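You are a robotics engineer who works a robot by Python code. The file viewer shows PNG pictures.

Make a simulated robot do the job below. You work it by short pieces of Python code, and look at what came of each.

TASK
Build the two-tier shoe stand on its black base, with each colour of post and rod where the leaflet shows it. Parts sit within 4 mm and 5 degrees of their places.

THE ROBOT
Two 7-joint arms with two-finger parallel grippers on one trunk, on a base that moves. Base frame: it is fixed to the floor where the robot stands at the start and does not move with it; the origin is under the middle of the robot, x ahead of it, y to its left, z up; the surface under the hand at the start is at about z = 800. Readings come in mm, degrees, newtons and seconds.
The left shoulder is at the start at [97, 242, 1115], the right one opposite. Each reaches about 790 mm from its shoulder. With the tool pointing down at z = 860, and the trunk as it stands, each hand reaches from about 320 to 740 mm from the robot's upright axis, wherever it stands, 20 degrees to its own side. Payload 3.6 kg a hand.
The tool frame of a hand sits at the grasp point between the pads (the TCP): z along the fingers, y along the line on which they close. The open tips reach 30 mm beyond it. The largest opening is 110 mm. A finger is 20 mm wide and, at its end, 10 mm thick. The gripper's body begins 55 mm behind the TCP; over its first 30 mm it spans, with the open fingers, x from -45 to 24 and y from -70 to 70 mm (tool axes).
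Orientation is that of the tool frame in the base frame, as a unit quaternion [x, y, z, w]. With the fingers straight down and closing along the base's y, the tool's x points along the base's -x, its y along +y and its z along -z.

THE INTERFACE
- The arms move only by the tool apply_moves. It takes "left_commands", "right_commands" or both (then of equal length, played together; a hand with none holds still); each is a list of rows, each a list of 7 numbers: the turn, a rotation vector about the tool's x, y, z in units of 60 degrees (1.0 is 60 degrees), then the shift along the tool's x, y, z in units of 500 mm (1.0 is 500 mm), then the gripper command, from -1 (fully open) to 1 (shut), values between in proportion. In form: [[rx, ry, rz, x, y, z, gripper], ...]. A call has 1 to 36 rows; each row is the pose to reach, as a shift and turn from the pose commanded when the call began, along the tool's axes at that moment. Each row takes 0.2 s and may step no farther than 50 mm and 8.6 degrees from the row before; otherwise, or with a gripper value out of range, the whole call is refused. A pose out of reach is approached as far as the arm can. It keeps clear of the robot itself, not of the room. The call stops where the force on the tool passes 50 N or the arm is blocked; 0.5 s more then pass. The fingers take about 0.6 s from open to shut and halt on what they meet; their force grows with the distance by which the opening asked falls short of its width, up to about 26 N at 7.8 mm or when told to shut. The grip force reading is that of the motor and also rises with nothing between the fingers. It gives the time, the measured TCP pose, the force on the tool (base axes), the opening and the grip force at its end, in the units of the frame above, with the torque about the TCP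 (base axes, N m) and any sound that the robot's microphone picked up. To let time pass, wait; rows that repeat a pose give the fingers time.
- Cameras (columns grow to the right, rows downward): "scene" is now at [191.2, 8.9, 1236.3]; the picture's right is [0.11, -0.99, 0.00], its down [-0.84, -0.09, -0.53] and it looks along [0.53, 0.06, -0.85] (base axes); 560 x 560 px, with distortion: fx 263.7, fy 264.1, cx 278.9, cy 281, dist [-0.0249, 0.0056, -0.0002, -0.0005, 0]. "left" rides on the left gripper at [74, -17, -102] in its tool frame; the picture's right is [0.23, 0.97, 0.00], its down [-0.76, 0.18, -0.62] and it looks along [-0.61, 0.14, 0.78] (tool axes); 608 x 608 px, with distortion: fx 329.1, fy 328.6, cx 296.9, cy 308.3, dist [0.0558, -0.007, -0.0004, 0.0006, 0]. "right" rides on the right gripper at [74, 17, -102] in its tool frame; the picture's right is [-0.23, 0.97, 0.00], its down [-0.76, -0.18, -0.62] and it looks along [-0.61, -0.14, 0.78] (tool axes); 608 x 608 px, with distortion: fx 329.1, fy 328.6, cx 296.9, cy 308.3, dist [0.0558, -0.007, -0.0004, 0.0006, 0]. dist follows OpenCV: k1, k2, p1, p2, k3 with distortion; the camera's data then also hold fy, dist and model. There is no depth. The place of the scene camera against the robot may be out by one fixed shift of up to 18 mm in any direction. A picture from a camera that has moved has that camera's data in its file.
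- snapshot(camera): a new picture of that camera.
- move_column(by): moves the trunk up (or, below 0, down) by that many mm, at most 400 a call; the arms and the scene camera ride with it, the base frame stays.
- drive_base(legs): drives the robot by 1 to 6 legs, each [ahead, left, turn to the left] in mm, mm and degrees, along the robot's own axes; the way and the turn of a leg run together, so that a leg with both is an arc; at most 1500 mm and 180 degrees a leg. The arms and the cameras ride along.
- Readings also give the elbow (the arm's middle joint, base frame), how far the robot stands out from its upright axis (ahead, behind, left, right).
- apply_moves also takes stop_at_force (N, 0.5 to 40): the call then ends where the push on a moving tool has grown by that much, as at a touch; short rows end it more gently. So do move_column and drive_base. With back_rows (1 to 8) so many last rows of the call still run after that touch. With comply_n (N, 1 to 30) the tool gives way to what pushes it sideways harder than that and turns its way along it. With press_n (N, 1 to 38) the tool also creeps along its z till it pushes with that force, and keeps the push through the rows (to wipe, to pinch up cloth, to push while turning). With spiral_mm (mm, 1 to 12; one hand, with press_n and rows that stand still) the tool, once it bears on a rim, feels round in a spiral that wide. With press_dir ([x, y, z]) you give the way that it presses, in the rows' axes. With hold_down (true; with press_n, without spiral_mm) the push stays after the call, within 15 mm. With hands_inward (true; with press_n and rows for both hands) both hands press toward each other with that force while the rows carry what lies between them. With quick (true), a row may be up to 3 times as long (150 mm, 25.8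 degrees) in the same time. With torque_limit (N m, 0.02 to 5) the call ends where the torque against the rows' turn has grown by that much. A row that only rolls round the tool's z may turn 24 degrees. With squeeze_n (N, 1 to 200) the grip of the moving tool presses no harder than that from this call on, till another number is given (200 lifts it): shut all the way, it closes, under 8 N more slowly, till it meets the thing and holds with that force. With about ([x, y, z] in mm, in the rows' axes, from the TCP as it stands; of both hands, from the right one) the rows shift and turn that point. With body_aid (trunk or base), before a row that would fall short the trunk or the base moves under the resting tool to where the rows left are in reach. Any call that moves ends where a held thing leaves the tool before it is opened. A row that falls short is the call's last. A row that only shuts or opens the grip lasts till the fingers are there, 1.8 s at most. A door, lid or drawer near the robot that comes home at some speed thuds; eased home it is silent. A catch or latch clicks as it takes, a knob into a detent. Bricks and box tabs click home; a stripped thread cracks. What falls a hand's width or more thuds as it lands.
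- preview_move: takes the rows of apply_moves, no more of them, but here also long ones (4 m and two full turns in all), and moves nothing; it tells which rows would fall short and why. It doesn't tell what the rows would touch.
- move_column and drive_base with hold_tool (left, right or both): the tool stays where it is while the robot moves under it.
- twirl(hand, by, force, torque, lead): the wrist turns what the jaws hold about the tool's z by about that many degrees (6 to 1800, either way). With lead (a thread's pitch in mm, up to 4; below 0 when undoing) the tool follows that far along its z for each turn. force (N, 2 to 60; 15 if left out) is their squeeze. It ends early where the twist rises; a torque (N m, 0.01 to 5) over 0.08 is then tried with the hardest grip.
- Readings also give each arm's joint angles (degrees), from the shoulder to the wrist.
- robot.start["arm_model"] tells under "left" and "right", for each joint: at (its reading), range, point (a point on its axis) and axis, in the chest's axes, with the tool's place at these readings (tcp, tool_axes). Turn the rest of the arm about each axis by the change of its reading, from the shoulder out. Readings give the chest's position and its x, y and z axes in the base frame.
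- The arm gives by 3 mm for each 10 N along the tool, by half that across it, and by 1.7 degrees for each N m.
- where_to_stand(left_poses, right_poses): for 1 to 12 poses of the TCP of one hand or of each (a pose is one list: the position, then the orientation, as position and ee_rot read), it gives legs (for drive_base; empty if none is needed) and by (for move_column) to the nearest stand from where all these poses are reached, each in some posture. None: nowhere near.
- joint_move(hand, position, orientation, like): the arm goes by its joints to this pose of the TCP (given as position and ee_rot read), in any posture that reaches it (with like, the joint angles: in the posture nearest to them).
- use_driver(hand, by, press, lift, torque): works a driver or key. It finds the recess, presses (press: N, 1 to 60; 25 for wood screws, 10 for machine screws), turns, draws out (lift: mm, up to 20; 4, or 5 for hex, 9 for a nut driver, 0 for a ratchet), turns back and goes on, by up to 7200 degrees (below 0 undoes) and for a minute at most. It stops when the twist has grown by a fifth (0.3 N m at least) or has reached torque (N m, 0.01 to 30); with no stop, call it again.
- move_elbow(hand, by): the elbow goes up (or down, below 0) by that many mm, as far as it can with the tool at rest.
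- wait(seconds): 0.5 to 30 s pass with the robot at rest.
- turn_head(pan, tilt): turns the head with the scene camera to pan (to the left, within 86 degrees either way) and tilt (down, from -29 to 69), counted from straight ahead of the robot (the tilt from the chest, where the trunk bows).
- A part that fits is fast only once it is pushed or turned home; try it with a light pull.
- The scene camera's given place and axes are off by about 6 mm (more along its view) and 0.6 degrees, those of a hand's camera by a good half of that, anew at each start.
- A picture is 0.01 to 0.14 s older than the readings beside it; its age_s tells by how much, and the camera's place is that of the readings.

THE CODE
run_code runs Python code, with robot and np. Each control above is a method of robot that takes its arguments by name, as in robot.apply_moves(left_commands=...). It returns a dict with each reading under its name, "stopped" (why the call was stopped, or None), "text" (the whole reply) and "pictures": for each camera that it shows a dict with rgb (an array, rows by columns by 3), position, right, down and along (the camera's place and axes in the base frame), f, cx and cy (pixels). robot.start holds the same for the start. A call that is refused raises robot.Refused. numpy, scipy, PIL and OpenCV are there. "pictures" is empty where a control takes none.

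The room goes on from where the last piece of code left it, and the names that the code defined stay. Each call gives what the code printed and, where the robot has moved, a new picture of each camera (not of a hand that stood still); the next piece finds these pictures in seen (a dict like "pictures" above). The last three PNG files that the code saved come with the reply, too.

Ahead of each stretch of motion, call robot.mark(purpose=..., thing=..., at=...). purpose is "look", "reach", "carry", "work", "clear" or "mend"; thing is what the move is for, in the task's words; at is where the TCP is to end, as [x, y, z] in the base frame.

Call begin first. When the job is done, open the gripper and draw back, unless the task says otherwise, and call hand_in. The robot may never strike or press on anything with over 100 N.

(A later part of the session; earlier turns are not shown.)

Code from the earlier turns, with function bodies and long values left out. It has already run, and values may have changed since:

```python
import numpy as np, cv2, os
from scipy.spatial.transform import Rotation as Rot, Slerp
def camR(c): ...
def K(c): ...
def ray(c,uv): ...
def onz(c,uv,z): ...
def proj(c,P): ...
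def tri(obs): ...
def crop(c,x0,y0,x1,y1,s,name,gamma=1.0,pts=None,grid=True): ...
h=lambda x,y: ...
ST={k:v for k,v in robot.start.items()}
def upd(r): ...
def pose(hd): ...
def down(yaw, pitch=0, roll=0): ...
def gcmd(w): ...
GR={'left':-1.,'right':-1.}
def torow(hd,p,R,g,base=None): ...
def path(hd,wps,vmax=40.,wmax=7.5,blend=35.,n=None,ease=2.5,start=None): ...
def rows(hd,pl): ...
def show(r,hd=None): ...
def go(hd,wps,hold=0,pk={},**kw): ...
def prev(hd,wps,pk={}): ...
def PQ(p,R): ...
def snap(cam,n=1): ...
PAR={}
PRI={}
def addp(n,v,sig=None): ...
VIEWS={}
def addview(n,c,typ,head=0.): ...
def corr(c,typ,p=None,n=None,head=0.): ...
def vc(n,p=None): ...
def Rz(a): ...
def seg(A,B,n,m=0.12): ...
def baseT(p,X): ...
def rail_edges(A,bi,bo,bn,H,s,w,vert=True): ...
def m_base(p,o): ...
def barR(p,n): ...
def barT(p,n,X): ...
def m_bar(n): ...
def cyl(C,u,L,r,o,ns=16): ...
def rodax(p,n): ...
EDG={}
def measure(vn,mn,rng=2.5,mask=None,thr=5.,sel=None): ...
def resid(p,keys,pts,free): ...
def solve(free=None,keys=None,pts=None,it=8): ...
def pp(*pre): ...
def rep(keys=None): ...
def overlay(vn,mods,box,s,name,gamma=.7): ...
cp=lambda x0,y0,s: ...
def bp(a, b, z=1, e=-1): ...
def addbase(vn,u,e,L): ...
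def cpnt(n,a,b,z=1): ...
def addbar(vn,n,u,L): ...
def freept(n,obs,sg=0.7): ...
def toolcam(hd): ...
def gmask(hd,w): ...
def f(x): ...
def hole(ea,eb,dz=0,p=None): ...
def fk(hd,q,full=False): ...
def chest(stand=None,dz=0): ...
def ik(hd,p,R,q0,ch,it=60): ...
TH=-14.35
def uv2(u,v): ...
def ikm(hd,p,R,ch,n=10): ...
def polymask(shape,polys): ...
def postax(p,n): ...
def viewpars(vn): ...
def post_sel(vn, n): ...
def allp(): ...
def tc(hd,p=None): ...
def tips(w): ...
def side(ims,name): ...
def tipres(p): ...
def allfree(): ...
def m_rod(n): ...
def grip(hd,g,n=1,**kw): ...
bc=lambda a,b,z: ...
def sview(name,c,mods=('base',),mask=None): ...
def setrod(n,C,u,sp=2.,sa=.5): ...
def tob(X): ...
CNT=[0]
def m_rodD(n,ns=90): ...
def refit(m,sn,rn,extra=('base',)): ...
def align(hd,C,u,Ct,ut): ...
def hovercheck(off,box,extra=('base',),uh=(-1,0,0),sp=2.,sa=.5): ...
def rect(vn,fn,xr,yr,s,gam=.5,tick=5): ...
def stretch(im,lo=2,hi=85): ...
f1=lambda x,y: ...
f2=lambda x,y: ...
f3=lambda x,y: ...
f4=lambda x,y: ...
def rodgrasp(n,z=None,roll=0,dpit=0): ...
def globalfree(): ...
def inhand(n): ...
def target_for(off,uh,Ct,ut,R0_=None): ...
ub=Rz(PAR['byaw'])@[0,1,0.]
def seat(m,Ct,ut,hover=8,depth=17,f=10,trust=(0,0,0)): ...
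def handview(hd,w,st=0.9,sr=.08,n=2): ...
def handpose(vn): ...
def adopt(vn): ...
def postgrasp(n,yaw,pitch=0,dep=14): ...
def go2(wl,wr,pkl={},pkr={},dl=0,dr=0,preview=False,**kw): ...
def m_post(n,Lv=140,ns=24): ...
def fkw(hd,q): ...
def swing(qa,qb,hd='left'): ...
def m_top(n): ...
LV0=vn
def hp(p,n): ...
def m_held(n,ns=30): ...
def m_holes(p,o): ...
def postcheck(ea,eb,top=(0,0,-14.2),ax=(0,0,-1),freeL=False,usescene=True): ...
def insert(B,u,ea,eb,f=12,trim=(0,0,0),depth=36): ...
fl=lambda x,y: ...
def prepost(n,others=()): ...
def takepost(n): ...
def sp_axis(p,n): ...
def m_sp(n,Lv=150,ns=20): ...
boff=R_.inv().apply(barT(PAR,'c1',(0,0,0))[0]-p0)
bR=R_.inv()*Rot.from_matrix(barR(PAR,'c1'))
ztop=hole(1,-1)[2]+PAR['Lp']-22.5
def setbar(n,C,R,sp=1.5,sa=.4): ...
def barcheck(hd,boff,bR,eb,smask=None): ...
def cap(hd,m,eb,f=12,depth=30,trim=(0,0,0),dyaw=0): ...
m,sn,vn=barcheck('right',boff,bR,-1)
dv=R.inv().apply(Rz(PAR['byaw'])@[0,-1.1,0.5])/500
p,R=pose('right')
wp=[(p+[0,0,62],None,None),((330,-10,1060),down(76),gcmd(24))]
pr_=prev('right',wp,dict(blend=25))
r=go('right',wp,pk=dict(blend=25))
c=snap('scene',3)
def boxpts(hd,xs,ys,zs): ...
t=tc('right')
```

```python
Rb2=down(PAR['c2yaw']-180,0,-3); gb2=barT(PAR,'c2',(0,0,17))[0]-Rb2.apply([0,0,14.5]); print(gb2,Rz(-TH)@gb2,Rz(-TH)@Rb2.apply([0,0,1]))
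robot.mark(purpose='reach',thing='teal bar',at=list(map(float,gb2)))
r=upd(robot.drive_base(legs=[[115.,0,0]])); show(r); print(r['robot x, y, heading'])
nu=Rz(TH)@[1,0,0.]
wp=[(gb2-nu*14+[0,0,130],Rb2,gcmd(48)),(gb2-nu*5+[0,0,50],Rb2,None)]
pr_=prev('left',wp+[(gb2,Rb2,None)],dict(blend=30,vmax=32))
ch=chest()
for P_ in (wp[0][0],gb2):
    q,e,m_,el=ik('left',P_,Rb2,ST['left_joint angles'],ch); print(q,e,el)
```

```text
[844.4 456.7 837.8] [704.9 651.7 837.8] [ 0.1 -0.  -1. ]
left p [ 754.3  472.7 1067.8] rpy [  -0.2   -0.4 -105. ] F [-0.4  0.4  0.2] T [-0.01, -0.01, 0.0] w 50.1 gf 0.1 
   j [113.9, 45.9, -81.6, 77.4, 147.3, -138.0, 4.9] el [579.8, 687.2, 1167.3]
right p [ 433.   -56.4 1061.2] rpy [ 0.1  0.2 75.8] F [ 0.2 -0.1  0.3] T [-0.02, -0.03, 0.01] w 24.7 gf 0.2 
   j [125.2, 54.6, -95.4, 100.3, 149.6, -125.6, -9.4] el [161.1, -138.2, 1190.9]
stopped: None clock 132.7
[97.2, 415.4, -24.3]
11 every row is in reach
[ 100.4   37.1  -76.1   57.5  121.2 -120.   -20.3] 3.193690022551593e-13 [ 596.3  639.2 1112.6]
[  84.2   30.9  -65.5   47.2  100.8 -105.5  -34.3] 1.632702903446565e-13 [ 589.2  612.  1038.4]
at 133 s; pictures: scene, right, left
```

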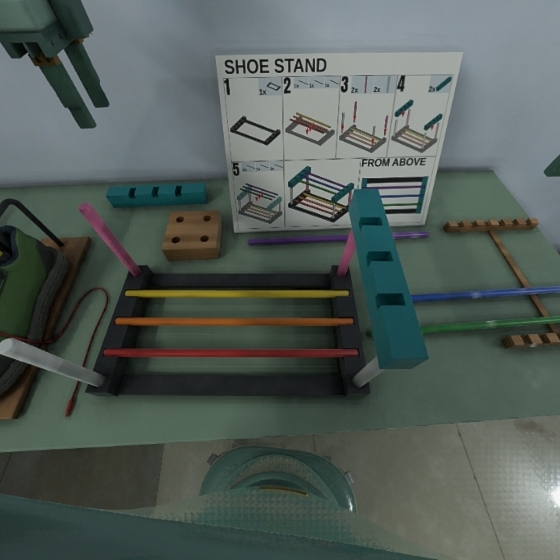

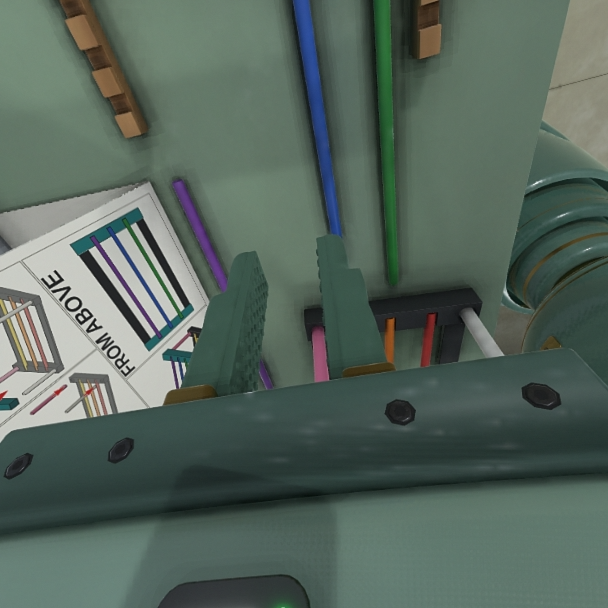

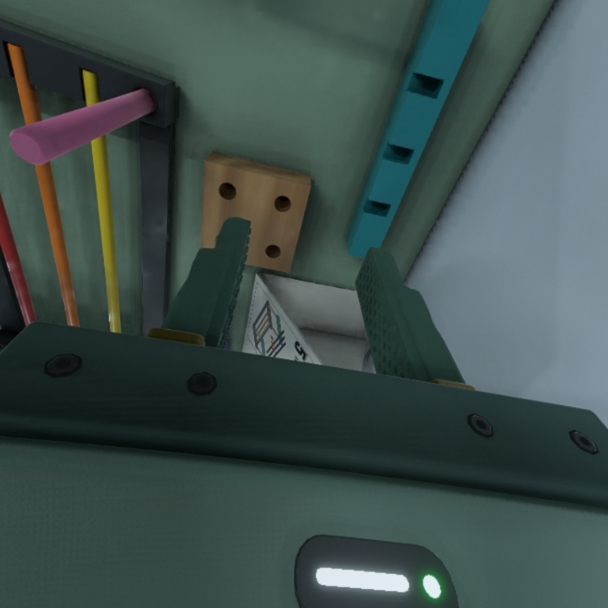

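```python
r=go('left',wp,pk=dict(blend=30,vmax=32))
vn=handview('left',48,st=1.2)
for rg in (6,3,2):
    measure(vn,'c2',rg,thr=8)
    keys=[k for k in EDG if k[0]==vn]; print(solve(viewpars(vn),keys=keys,pts=[]))
rep(keys); adopt(vn)
overlay(vn,['c2'],(0,0,608,420),2,'a.png')
for k in keys: del EDG[k]
def armclear(hd,pts):
    c_,Rc=chest(); P,R,ax,ps=fk(hd,ST[hd+'_joint angles'],True); ps=(Rc@ps.T).T+c_
    out=[]
    for X in pts:
        ds=[]
        for a,b in ((ps[1],ps[3]),(ps[3],ps[4]),(ps[4],ps[5])):
            t=np.clip((X-a)@(b-a)/((b-a)@(b-a)),0,1); ds.append(np.linalg.norm(a+t*(b-a)-X))
        out.append(np.round(ds).tolist())
    print('joint points',np.round(ps[3:6]).tolist(),'distances',out)
armclear('left',[sp_axis(PAR,'FL')[0],sp_axis(PAR,'NL')[0]])
```

```text
left p [840.7 459.1 887.2] rpy [   2.8    0.1 -104.8] F [-0.5  0.7 -0.1] T [-0.01, 0.0, -0.03] w 48.1 gf 0.0 
   j [89.7, 34.8, -69.7, 53.8, 108.8, -111.5, -27.8] el [591.9, 632.2, 1067.7]
stopped: None clock 135.0
  | left joints allow a turn about the tool's z of: [140.0, -200.0]
(56.5, 70)
(29.4, 69)
(29.6, 71)
v30/c2:43,0.23  
seen hand pose minus reading [-1.1 -2.2  0.1] [-0.15, -0.14, -0.17]
joint points [[594.0, 630.0, 1065.0], [682.0, 590.0, 1063.0], [829.0, 462.0, 1077.0]] distances [[146.0, 123.0, 125.0], [107.0, 179.0, 250.0]]
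at 135 s; pictures: scene, left, a.png
```

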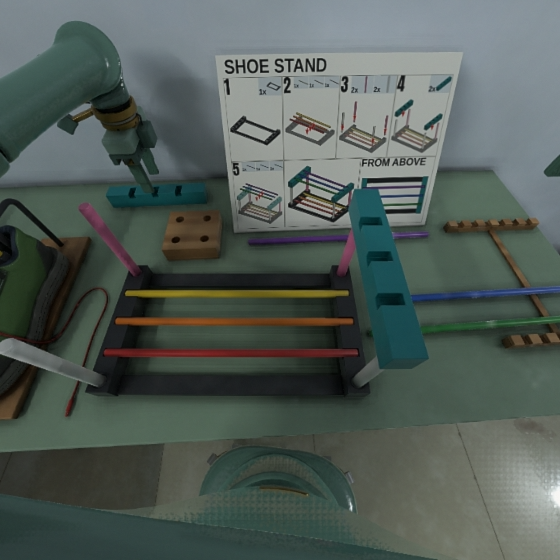

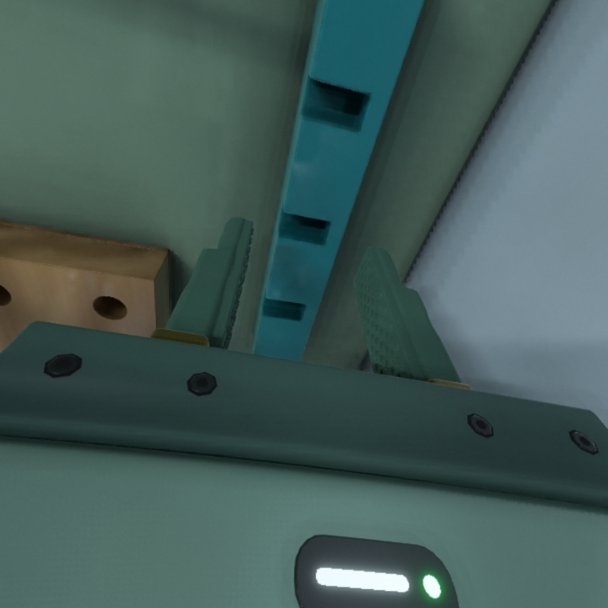

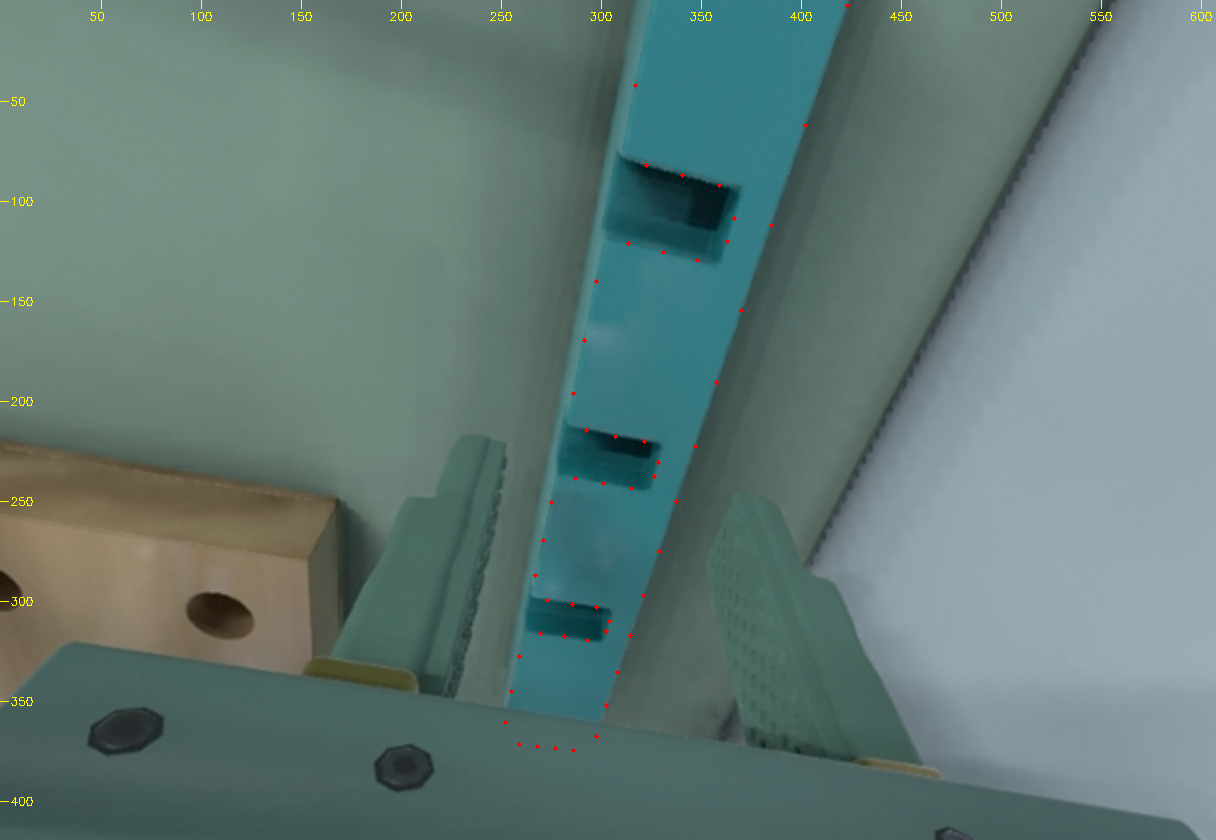

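```python
r=go('left',[(gb2+[0,0,25]-nu*1.5,Rb2,None),(gb2,Rb2,None)],pk=dict(vmax=12,ease=1.5,blend=8),stop_at_force=5)
assert r['stopped'] is None
armclear('left',[sp_axis(PAR,'FL')[0],sp_axis(PAR,'NL')[0]])
r=grip('left',1.)
assert 27<r['left_grip_width']<35
p0,R_=pose('left')
boff2=R_.inv().apply(barT(PAR,'c2',(0,0,0))[0]-p0); print(boff2); boff2[1]=0
bR2=Rot.from_euler('x',180,degrees=True); print((R_*bR2).as_euler('xyz',degrees=True),PAR['c2yaw'])
Rt=down(PAR['byaw'])
T=bc(0,184.8,0); T[2]=ztop+9; T=T-Rt.apply(boff2); print(T)
wp=[(p0-nu*5+[0,0,55],None,1),(np.r_[(p0-nu*85)[:2],T[2]+22],down(-100),1),(T+[0,0,22],Rt,1),(T,Rt,1)]
pr_=prev('left',wp+[(T-[0,0,32],Rt,1)],dict(vmax=34,blend=30))
for p_,Rr,g_ in path('left',wp,vmax=34,blend=30):
    Cb=p_+Rr.apply(boff2); e=Rr.apply([1,0,0]); d_=hole(1,1)-Cb; t_=np.clip(d_@e,-110,110); print(int(Cb[2]-ztop),int(np.linalg.norm((d_-t_*e)[:2])),int(777-(Cb@nu+110*abs(e@nu)+16)),end=' | ')
```

```text
left p [845.  457.6 838.7] rpy [   3.2    0.2 -104.9] F [-0.8  0.7  0.1] T [-0.02, -0.02, -0.01] w 48.1 gf 0.1 
   j [85.3, 32.3, -69.2, 48.8, 103.0, -104.0, -33.9] el [590.8, 619.6, 1040.9]
stopped: None clock 137.6
  | left joints allow a turn about the tool's z of: [140.0, -210.0]
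joint points [[590.0, 618.0, 1043.0], [679.0, 583.0, 1032.0], [833.0, 461.0, 1028.0]] distances [[127.0, 101.0, 103.0], [93.0, 164.0, 240.0]]
left p [845.1 457.5 838.6] rpy [   3.   -0. -105.] F [-0.4 -0.1  1.3] T [0.0, 0.03, 0.03] w 31.7 gf 26.2 
   j [85.3, 32.3, -69.2, 48.7, 103.1, -104.1, -33.9] el [590.8, 619.6, 1040.9]
stopped: None clock 138.4
  | left joints allow a turn about the tool's z of: [140.0, -210.0]
[-1.  -1.4 32.2]
[-3.  0. 75.] 75.10420478037499
[ 531.6  535.  1036. ]
23 every row is in reach
-181 229 53 | -162 227 55 | -132 221 60 | -102 209 73 | -73 195 86 | -44 181 99 | -15 166 111 | 12 151 124 | 28 134 135 | 31 112 142 | 31 89 149 | 31 67 157 | 31 46 167 | 31 27 177 | 31 12 188 | 31 0 200 | 31 7 214 | 31 10 230 | 31 8 247 | 29 1 264 | 15 0 267 | 9 0 267 |
at 138 s; pictures: scene, left
```

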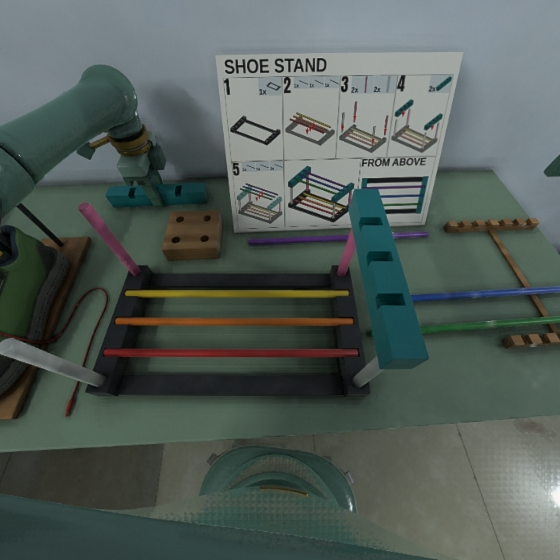

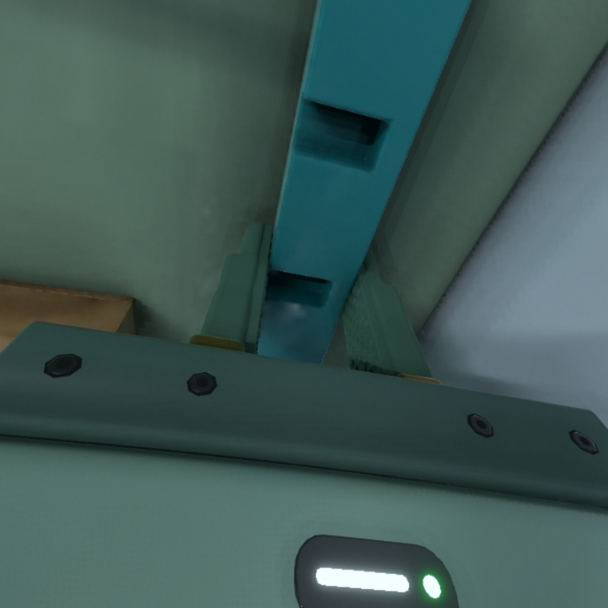

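```python
assert 'every row' in pr_['text']
robot.mark(purpose='carry',thing='teal bar',at=list(map(float,T-[0,0,28])))
r=go('left',wp,pk=dict(vmax=34,blend=30))
m,sn,vn=barcheck('left',boff2-[0,0,0.7],bR2,1)
```

```text
left p [ 531.6  534.  1034.5] rpy [  0.   -0.1 -18.1] F [ 0.2  0.6 -1.5] T [0.03, 0.0, -0.02] w 31.7 gf 26.1 
   j [138.2, 72.5, -102.9, 137.1, 153.3, -119.4, 111.7] el [501.1, 817.2, 1183.0]
stopped: None clock 143.2
  | left joints allow a turn about the tool's z of: [300.0, -70.0]
hs31/base:122,0.21  hs31/FR:27,0.14  hs31/FL:39,0.31  hs31/NR:25,0.06  hs31/NL:39,0.09  hs31/h31:32,0.20  v32/h31:20,0.12  
h31x=531.96(0.61)  h31y=533.99(0.41)  h31z=197.24(0.46)  h31rx=0.10(0.36)  h31ry=0.03(0.18)  h31yaw=162.00(0.18)
seen hand pose minus reading [ 0.5  0.3 -0.7] [-0.06, -0.01, 0.13]
FL bar hole minus post top (a,b,z) [-0.1 -0.6  9.3]
NL bar hole minus post top (a,b,z) [-0.3 -0.4  8.8]
at 143 s; pictures: scene, left, a.png, b.png
```

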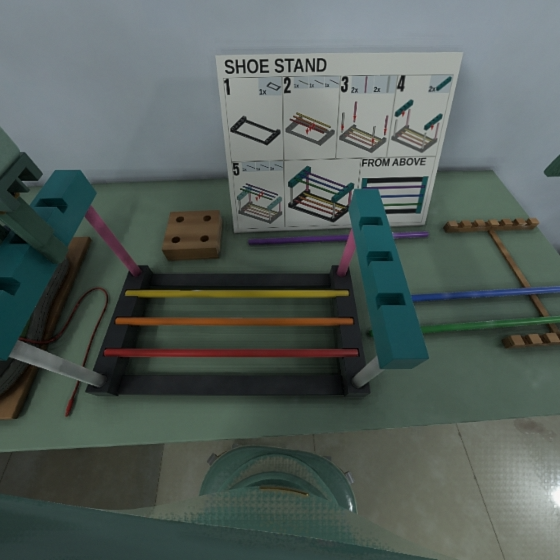

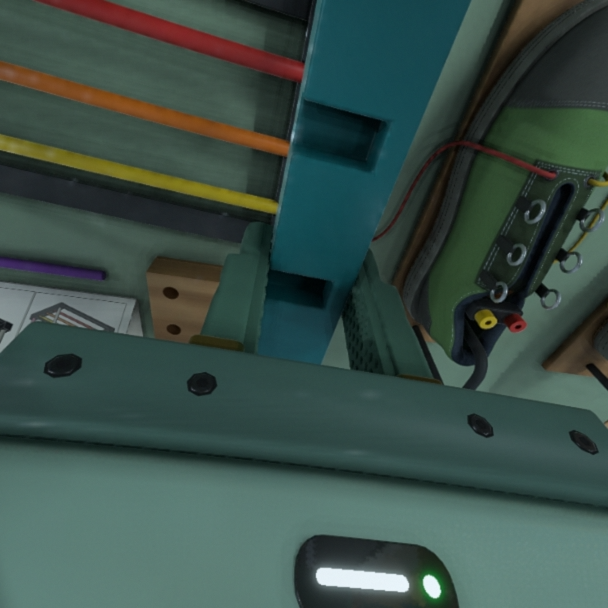

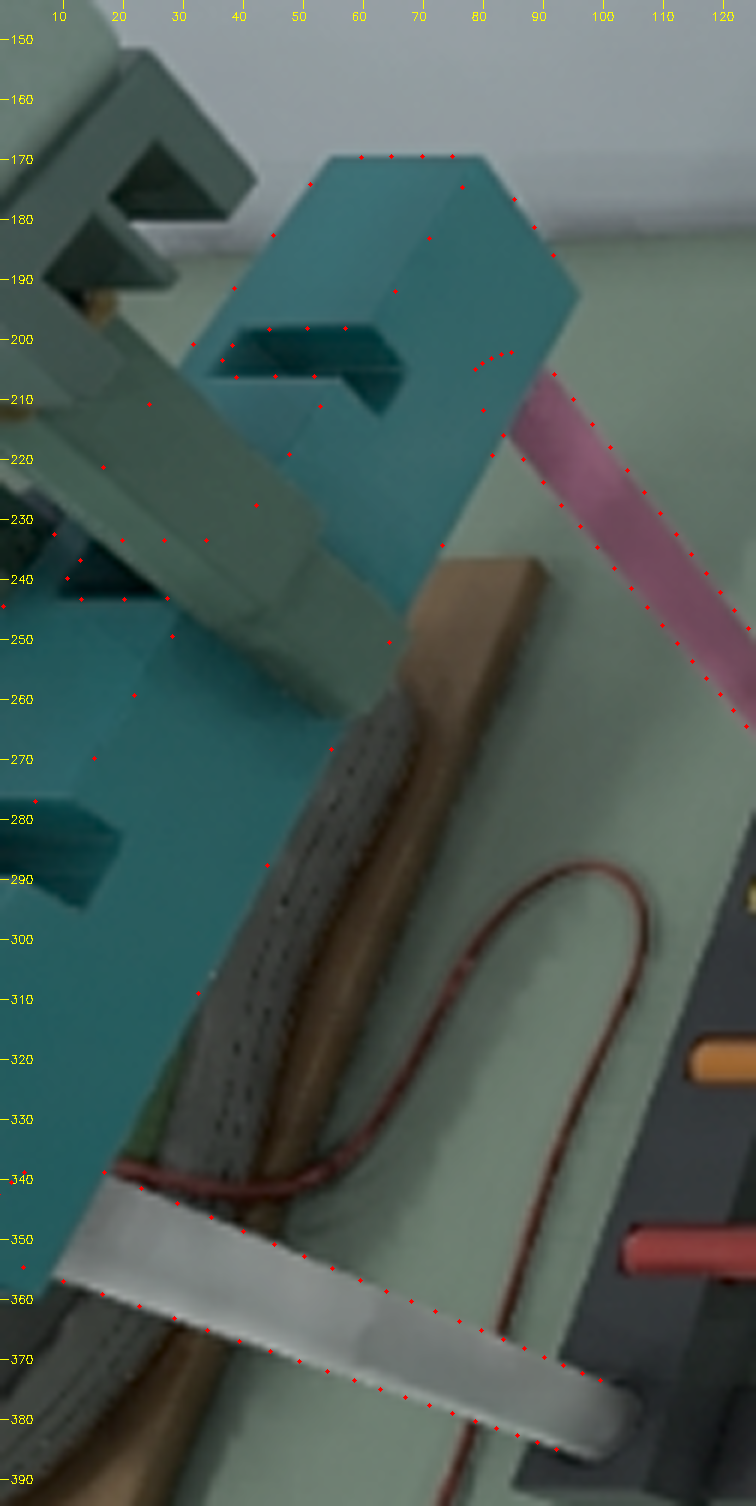

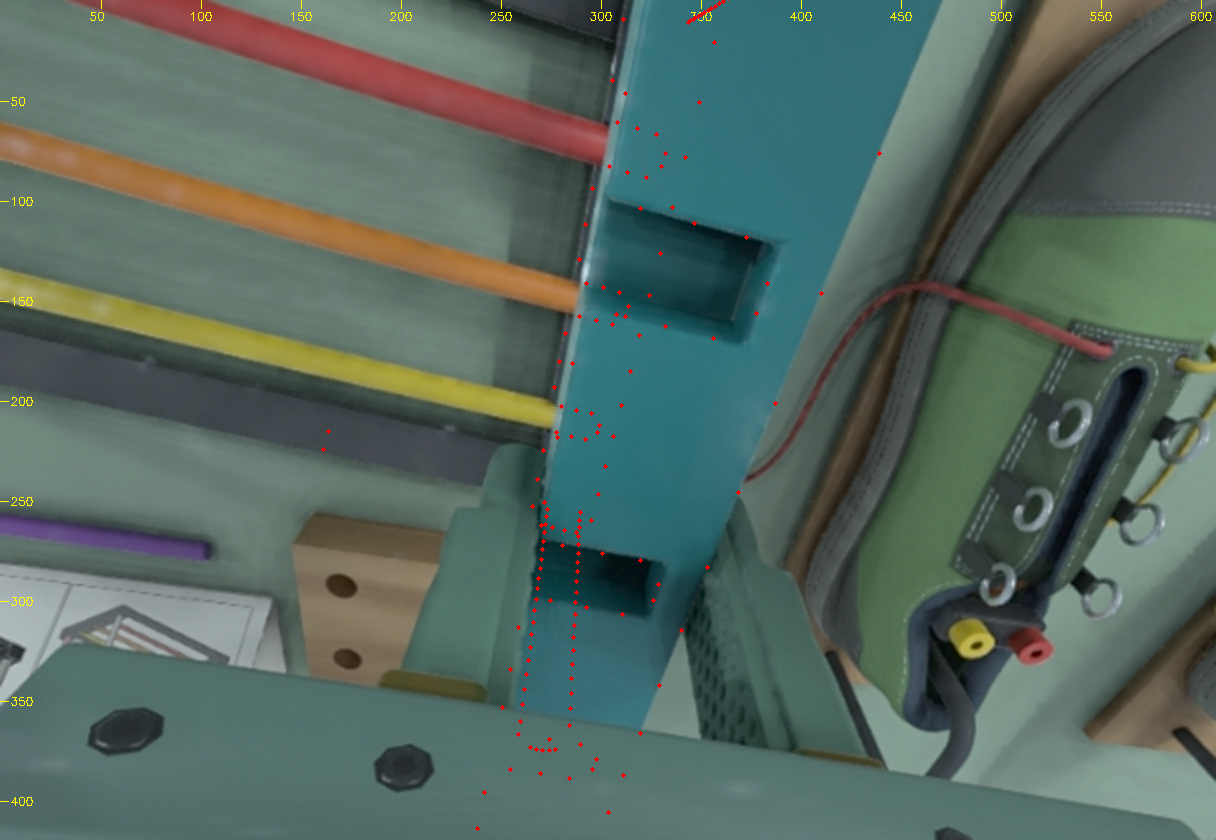

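```python
d=cap('left',m,1,f=22,depth=32,trim=(0,0.2,0))
m,sn,vn=barcheck('left',boff2-[0,0,1.7],bR2,1)
```

```text
turn [0.1, 0.0, -0.04]
left p [ 531.4  536.3 1004.7] rpy [  0.1  -0.1 -18.1] F [ 0.1 -0.7  1.9] T [0.02, -0.04, 0.03] w 31.7 gf 26.2 
   j [132.9, 73.9, -103.4, 139.2, 145.6, -115.4, 109.6] el [497.8, 824.5, 1164.5]
stopped: stopped in row 12 (left hand): the force on the tool changed by as much as was asked; the commanded pose now lies on the row's line, as far along as the tool got clock 146.1
  | left joints allow a turn about the tool's z of: [310.0, -70.0] | stopped in row 12 (left hand): the force on the tool changed by as much as was asked; the commanded pose now lies on the row's line, as far along as the tool got
target [ 532.6  534.9 1028.8] depth 20.105765382561685
hs33/base:121,0.19  hs33/FR:28,0.10  hs33/FL:30,0.40  hs33/NR:25,0.05  hs33/NL:31,0.09  hs33/h33:42,0.19  v34/h33:20,0.23  
h33x=532.32(0.43)  h33y=534.07(0.37)  h33z=168.67(0.42)  h33rx=-0.07(0.37)  h33ry=-0.06(0.16)  h33yaw=162.04(0.17)
seen hand pose minus reading [ 1.  -2.1  0.4] [-0.11, -0.16, 0.08]
FL bar hole minus post top (a,b,z) [  0.2  -0.4 -19.4]
NL bar hole minus post top (a,b,z) [ -0.   -0.2 -19.6]
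at 146 s; pictures: scene, left, a.png, b.png
```

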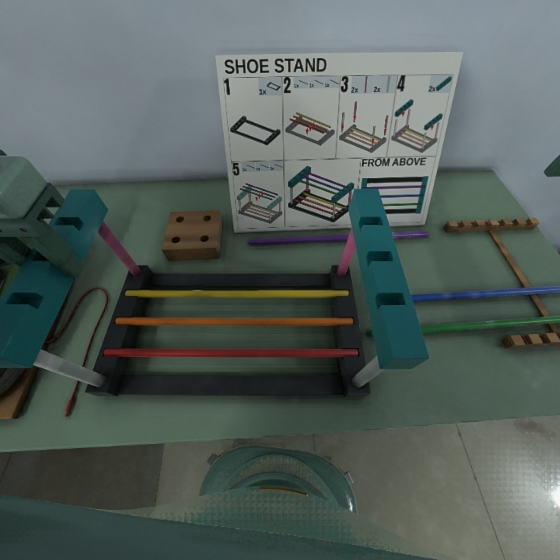

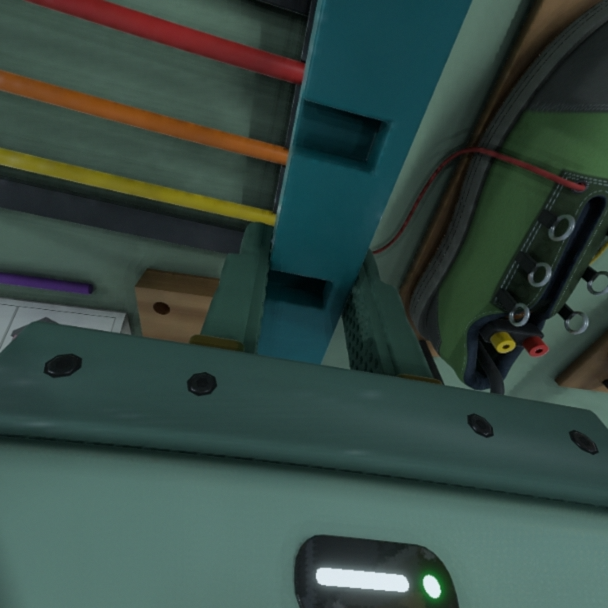

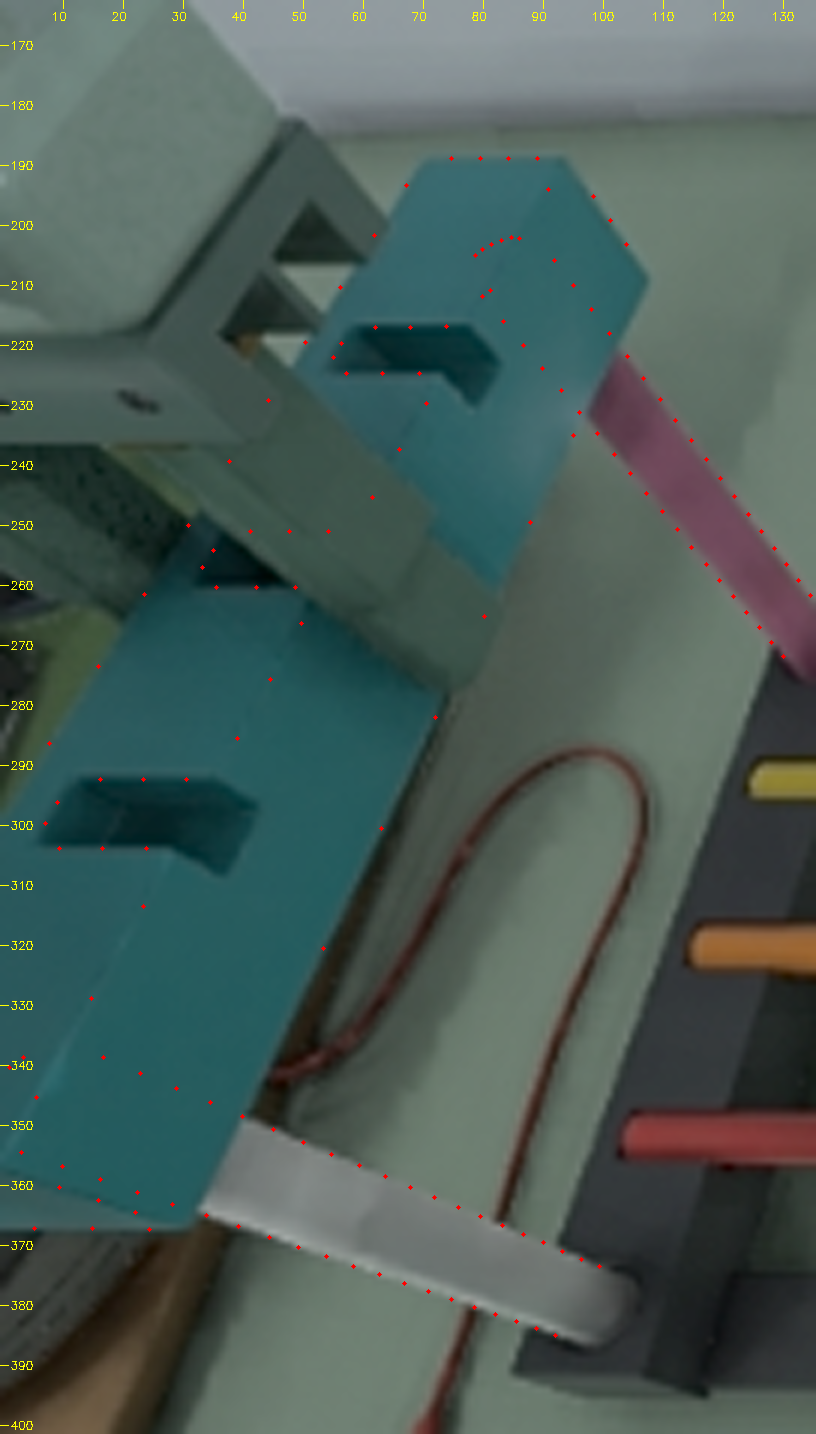

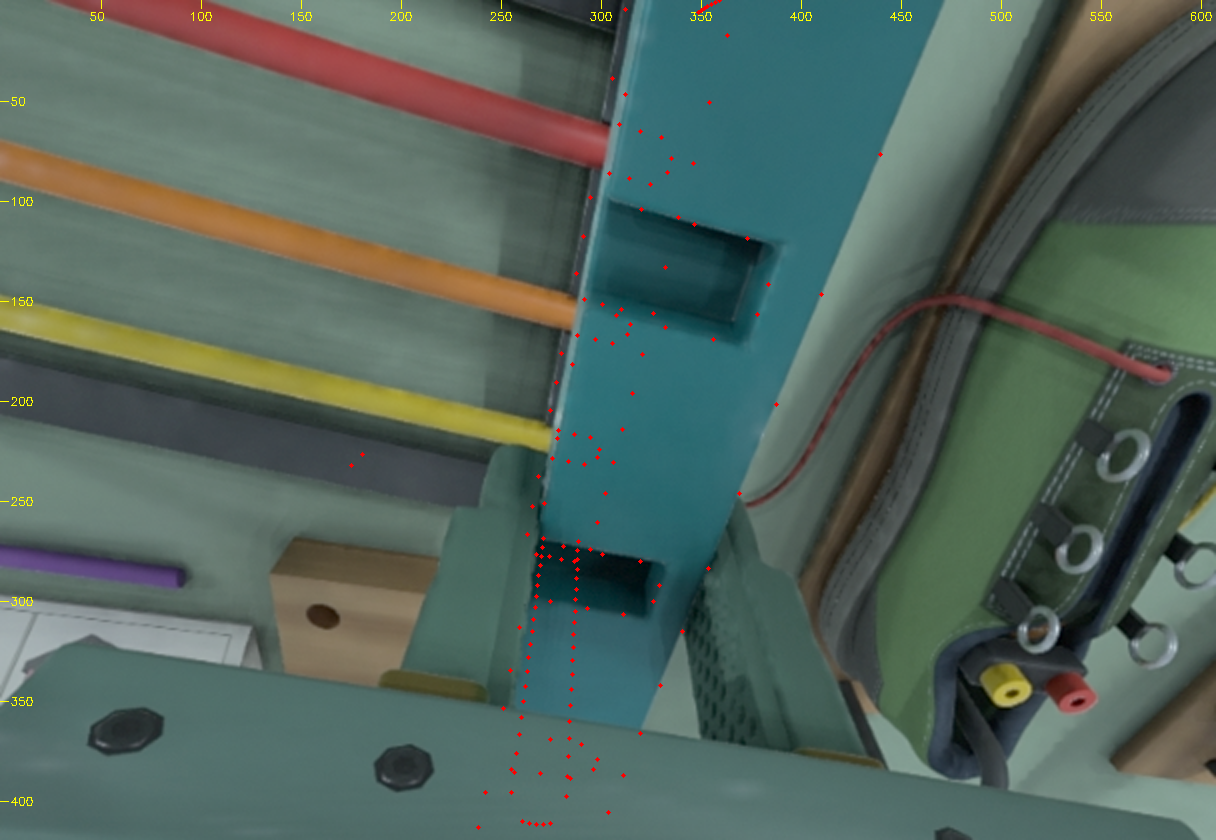

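```python
robot.mark(purpose='clear',thing='teal bar',at=list(map(float,bc(-10,275,272))))
p,R=pose('left'); dv=R.inv().apply(Rz(PAR['byaw'])@[0,0.6,0.3])/500
r=upd(robot.apply_moves(left_commands=[[0,0,0,*dv,1],[0,0,0,*dv,gcmd(50)],[0,0,0,*dv,gcmd(50)]])); GR['left']=gcmd(50); show(r,'left')
p,R=pose('left')
Cp,up_=rodax(PAR,'purple'); g,Rg=rodgrasp('purple',832.3); g=g-up_*30
wl=[(p+[0,0,62],None,None),(bc(10,280,272),down(-18),None)]
wr=[(g-up_*25+[0,0,170],Rg,gcmd(24)),(g+[0,0,60],Rg,None),(g+[0,0,24],Rg,None)]
go2(wl,wr,dict(blend=25,vmax=30),dict(blend=40,vmax=34),preview=True)
ch=chest()
for P_ in [w[0] for w in wr]+[g]:
    q,e,m_,el=ik('right',P_,Rg,[80,20,-68,82,110,-124,0],ch); print(q,round(e,1),el)
```

```text
left p [ 531.3  536.5 1004.2] rpy [  0.1  -0.1 -18.1] F [ 0.2  0.8 -0.5] T [-0.01, -0.01, -0.04] w 49.9 gf 0.0 
   j [132.9, 73.9, -103.5, 139.3, 145.6, -115.4, 109.7] el [497.8, 824.5, 1164.5]
stopped: None clock 147.0
  | left joints allow a turn about the tool's z of: [310.0, -70.0]
13 left hand would fall short: row 7, 8, 9, 10, 11, 12, 13 (row 7: joint 1, 5 at its end (1 is at the shoulder); short by 18.0 mm and 0.0 degrees; another posture of the arm reaches the last pose; with body_aid the robot looks for a place from which the rows are in reach)
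[ 108.6   21.7  -85.4   71.6  135.2 -121.7   -7.5] 0.0 [ 322.   -46.  1149.1]
[  92.4   18.9  -79.3   72.7  117.1 -115.5   -8.8] 0.0 [ 329.9  -33.7 1067.1]
[  87.    18.1  -76.9   71.4  110.9 -113.7  -11.1] 0.0 [ 327.4  -28.2 1040. ]
[  83.5   17.3  -75.1   70.   106.7 -112.3  -13.1] 0.0 [ 325.3  -22.8 1022.3]
at 147 s; pictures: scene, left
```

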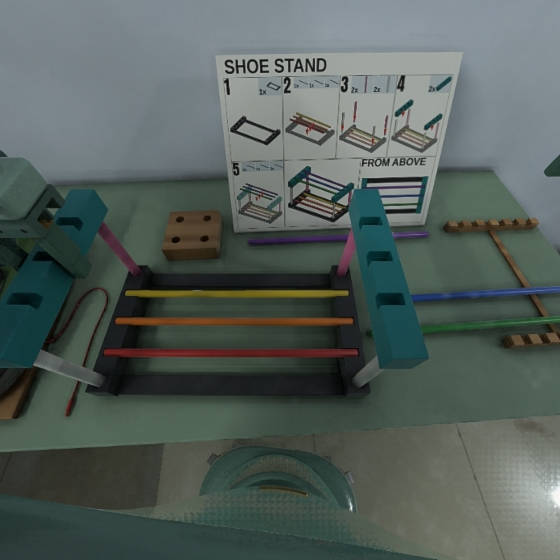

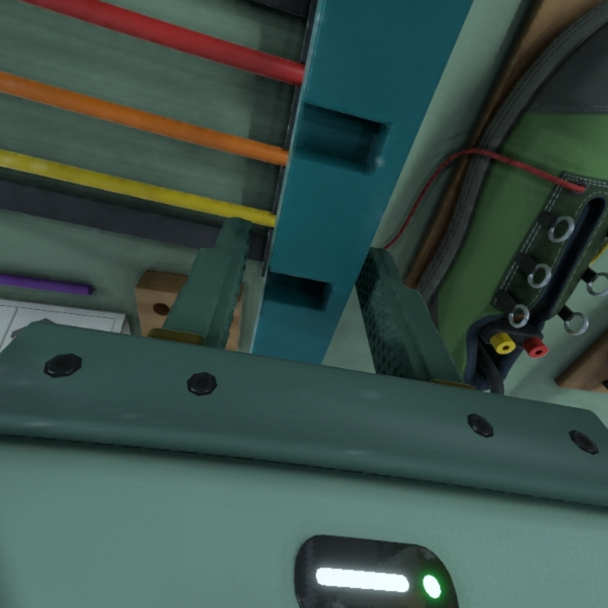

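```python
def camat(hd,p,R):
    t=tc(hd); d=dict(t); d['position']=np.array(p)+R.apply(t['position'])
    for k in('right','down','along'): d[k]=R.apply(t[k])
    return d
nt=np.array([bc(a,192,203) for a in(-52,0,52)])
for P_,R_ in [(bc(30,270,262),down(-18,15)),(bc(40,275,262),down(-18,10)),(bc(10,265,262),down(-108,15)),(bc(20,270,262),down(-60,15)),(bc(50,265,262),down(-18,0)),(bc(30,255,262),down(-30,12))]:
    print(proj(camat('left',P_,R_),nt).round().tolist(),end=' '); prev('left',[(p+[0,0,58],None,None),(P_,R_,gcmd(30))],dict(blend=25,vmax=30))
```

```text
[[85.0, -177.0], [131.0, 76.0], [151.0, 195.0]] 8 every row is in reach
[[70.0, -218.0], [116.0, 53.0], [138.0, 185.0]] 8 every row is in reach
[[189.0, 269.0], [270.0, 284.0], [345.0, 298.0]] 17 left hand would fall short: row 17 (row 17: joint 1, 5 at its end (1 is at the shoulder); short by 4.0 mm and 2.0 degrees; another posture of the arm reaches the last pose; with body_aid the robot looks for a place from which the rows are in reach)
[[74.0, 133.0], [168.0, 222.0], [229.0, 280.0]] 11 every row is in reach
[[139.0, -175.0], [153.0, 59.0], [159.0, 192.0]] 8 every row is in reach
[[108.0, -65.0], [165.0, 129.0], [195.0, 230.0]] 7 every row is in reach
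at 147 s; pictures: scene
```

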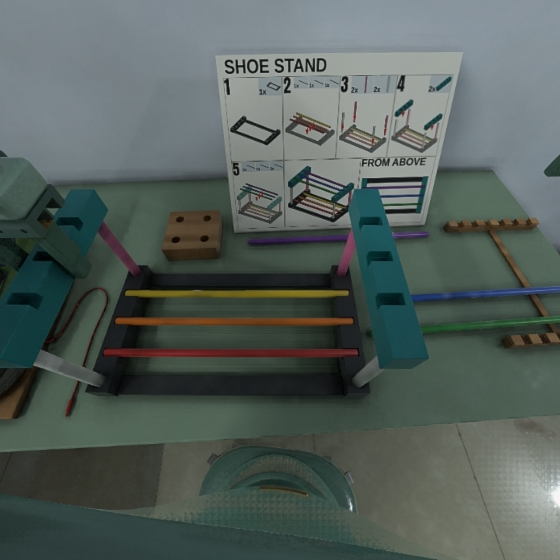

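```python
msk=gmask('left',24); best=None
for a_ in (10,20,30):
  for b_ in (255,265,275):
    for yw in (-55,-65,-75):
      for pt_ in (15,22,28):
        P_=bc(a_,b_,264);R_=down(yw,pt_); q=proj(camat('left',P_,R_),np.vstack([nt,nt-ub*30]))
        if q.min()<25: continue
        dt=cv2.distanceTransform((~msk).astype(np.uint8),cv2.DIST_L2,3); s_=min(dt[int(y),int(x)] for x,y in q)
        s_=min(s_,20)-abs(yw+18)*.05-pt_*.05+b_*.05
        if best is None or s_>best[0]: best=(s_,P_,R_,q.round(),(a_,b_,yw,pt_))
print(best[0],best[3].tolist(),best[4])
wl=[(p+[0,0,58],None,None),(best[1],best[2],gcmd(24))]
a=path('left',wl,blend=25,vmax=30); t_=robot.preview_move(left_commands=rows('left',a))['text']; print(t_); assert 'every row' in t_
robot.mark(purpose='reach',thing='purple rod',at=list(map(float,g)))
r=go2(wl,wr[:2],dict(blend=25,vmax=30),dict(blend=40,vmax=34))
endR=[bc(110,-201,203),bc(110,-201,169),bc(60,-201,203),bc(0,-201,203),bc(-110,-201,203)]
armclear('right',endR)
```

```text
11.15 [[84.0, 136.0], [168.0, 226.0], [223.0, 283.0], [40.0, 160.0], [129.0, 240.0], [188.0, 293.0]] (10, 275, -55, 15)
every row is in reach
left p [ 570.   616.2 1072. ] rpy [  0.  -14.7 -54.7] F [-0.2 -0.3 -0.1] T [0.02, -0.01, -0.01] w 23.7 gf 0.0 
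   j [139.4, 94.1, -92.8, 132.2, 154.7, -127.6, 57.4] el [420.3, 881.1, 1117.6]
right p [599.8  77.3 892.1] rpy [ 0.1  0.1 75.3] F [ 0.3  0.9 -1.2] T [-0.04, 0.0, -0.01] w 24.7 gf 0.0 
   j [100.6, 19.3, -93.2, 72.7, 122.1, -103.9, -13.6] el [333.6, -37.2, 1105.1]
stopped: None clock 150.2
  | left joints allow a turn about the tool's z of: [230.0, -110.0] | right joints allow a turn about the tool's z of: [210.0, -170.0]
joint points [[332.0, -36.0, 1104.0], [427.0, -17.0, 1097.0], [597.0, 78.0, 1083.0]] distances [[269.0, 197.0, 116.0], [282.0, 214.0, 141.0], [250.0, 193.0, 147.0], [231.0, 205.0, 187.0], [199.0, 255.0, 264.0]]
at 150 s; pictures: scene, right, left
```

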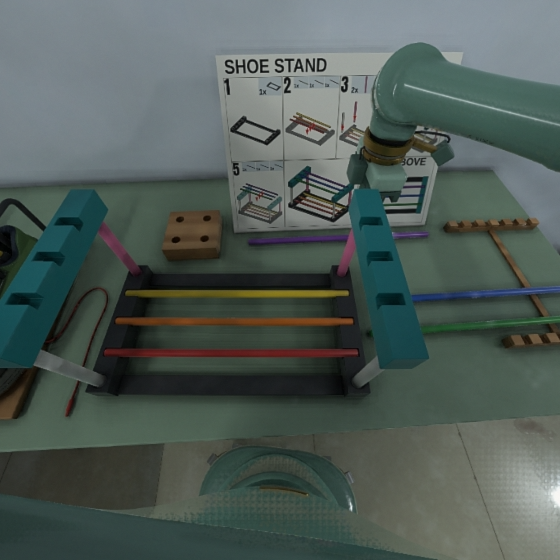

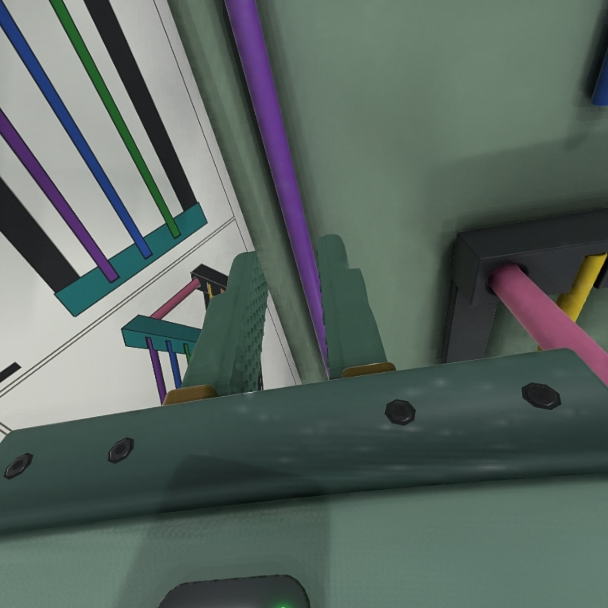

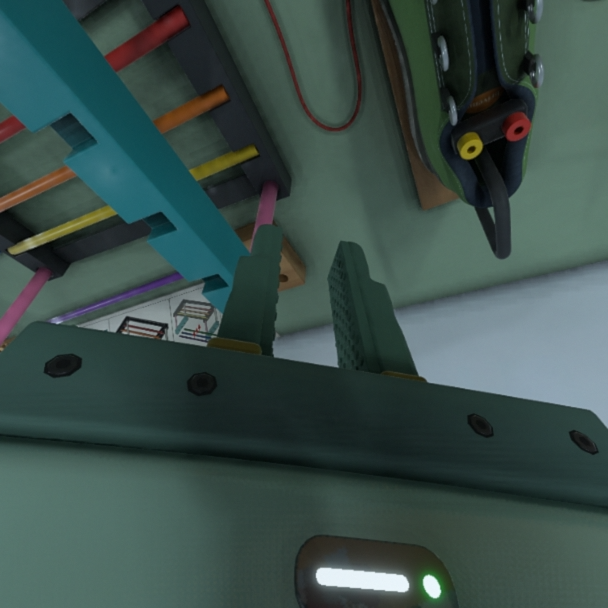

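```python
for n,eb in (('TR',-1),('TL',1)):
    setbar(n,bc(0,eb*184.8,169.2),Rot.from_euler('z',PAR['byaw']+(0 if eb<0 else 180),degrees=True),1.5,.4)
    PRI[n+'z']=(169.2,.5)
def topfit(show_=True,sname=None):
    CNT[0]+=1; sn=f'hs{CNT[0]}'; sview(sn,snap('scene',6)); lv=handview('left',24,st=1.,sr=.15,n=4)
    fr=[n+q for n in('TR','TL') for q in('x','y','z','rx','ry','yaw')]+viewpars(sn)+viewpars(lv)
    for rg in (3,2,1.5):
        for mn in ('base','TR','TL'): measure(sn,mn,rg if mn!='base' else 1.5,thr=6,sel=(None if mn!='base' else (lambda i,P,q:not(350<q[0]<430 and q[1]<368))))
        measure(lv,'TL',rg+1,thr=6); measure(lv,'base',rg+1,thr=6,sel=lambda i,P,q:q[0]>150+ (q[1]-20)*0.35 or q[1]>225)
        keys=[q for q in EDG if q[0] in(sn,lv)]; solve(fr,keys=keys,pts=[])
    rep(keys); pp('TR*','TL*')
    for q in keys: del EDG[q]
    for k in (-1,0,1):
        eR=tob(barT(PAR,'TR',(k*52,PAR['cn'],PAR['cH'])))[0]; eL=tob(barT(PAR,'TL',(-k*52,PAR['cn'],PAR['cH'])))[0]; print(k,eR,eL,'span',round(eL[1]-eR[1],1))
    if show_:
        overlay(sn,['base','TR','TL'],(0,170,450,410),3.3,'a.png'); overlay(lv,['base','TL'],(0,0,330,350),3,'b.png')
    return sn,lv
sn,lv=topfit()
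vn=handview('right',24.7,st=1.2)
for rg in (6,3,2):
    measure(vn,'purpleD',rg,thr=12); measure(vn,'base',rg,thr=6,sel=lambda i,P,q:q[0]<490 or q[1]<250); measure(vn,'FR',rg,thr=10)
    keys=[k for k in EDG if k[0]==vn]; print(solve(viewpars(vn),keys=keys,pts=[]))
rep(keys); adopt(vn)
overlay(vn,['purpleD','base','FR'],(0,0,608,420),2,'c.png')
for k in keys: del EDG[k]
```

```text
hs35/base:99,0.18  hs35/TR:61,0.11  hs35/TL:65,0.15  v36/TL:35,0.26  v36/base:56,0.25  
TRx=418.08(0.29)  TRy=183.59(0.34)  TRz=169.20(0.36)  TRrx=0.03(0.34)  TRry=-0.09(0.17)  TRyaw=-18.03(0.14)
TLx=532.50(0.21)  TLy=534.45(0.22)  TLz=168.44(0.21)  TLrx=0.23(0.21)  TLry=0.07(0.10)  TLyaw=161.84(0.09)
-1 [ -52.1 -192.6  203.5] [-52.  193.  202.7] span 385.7
0 [  -0.1 -192.6  203.6] [  0.  192.9 202.8] span 385.6
1 [  51.9 -192.6  203.7] [ 52.  192.8 202.9] span 385.4
(44.9, 135)
(44.8, 134)
(44.7, 134)
v37/purpleD:83,0.17  v37/base:11,0.63  v37/FR:12,0.16  
seen hand pose minus reading [-1.9 -0.4 -1.7] [0.01, 0.06, -0.09]
at 150 s; pictures: a.png, b.png, c.png
```

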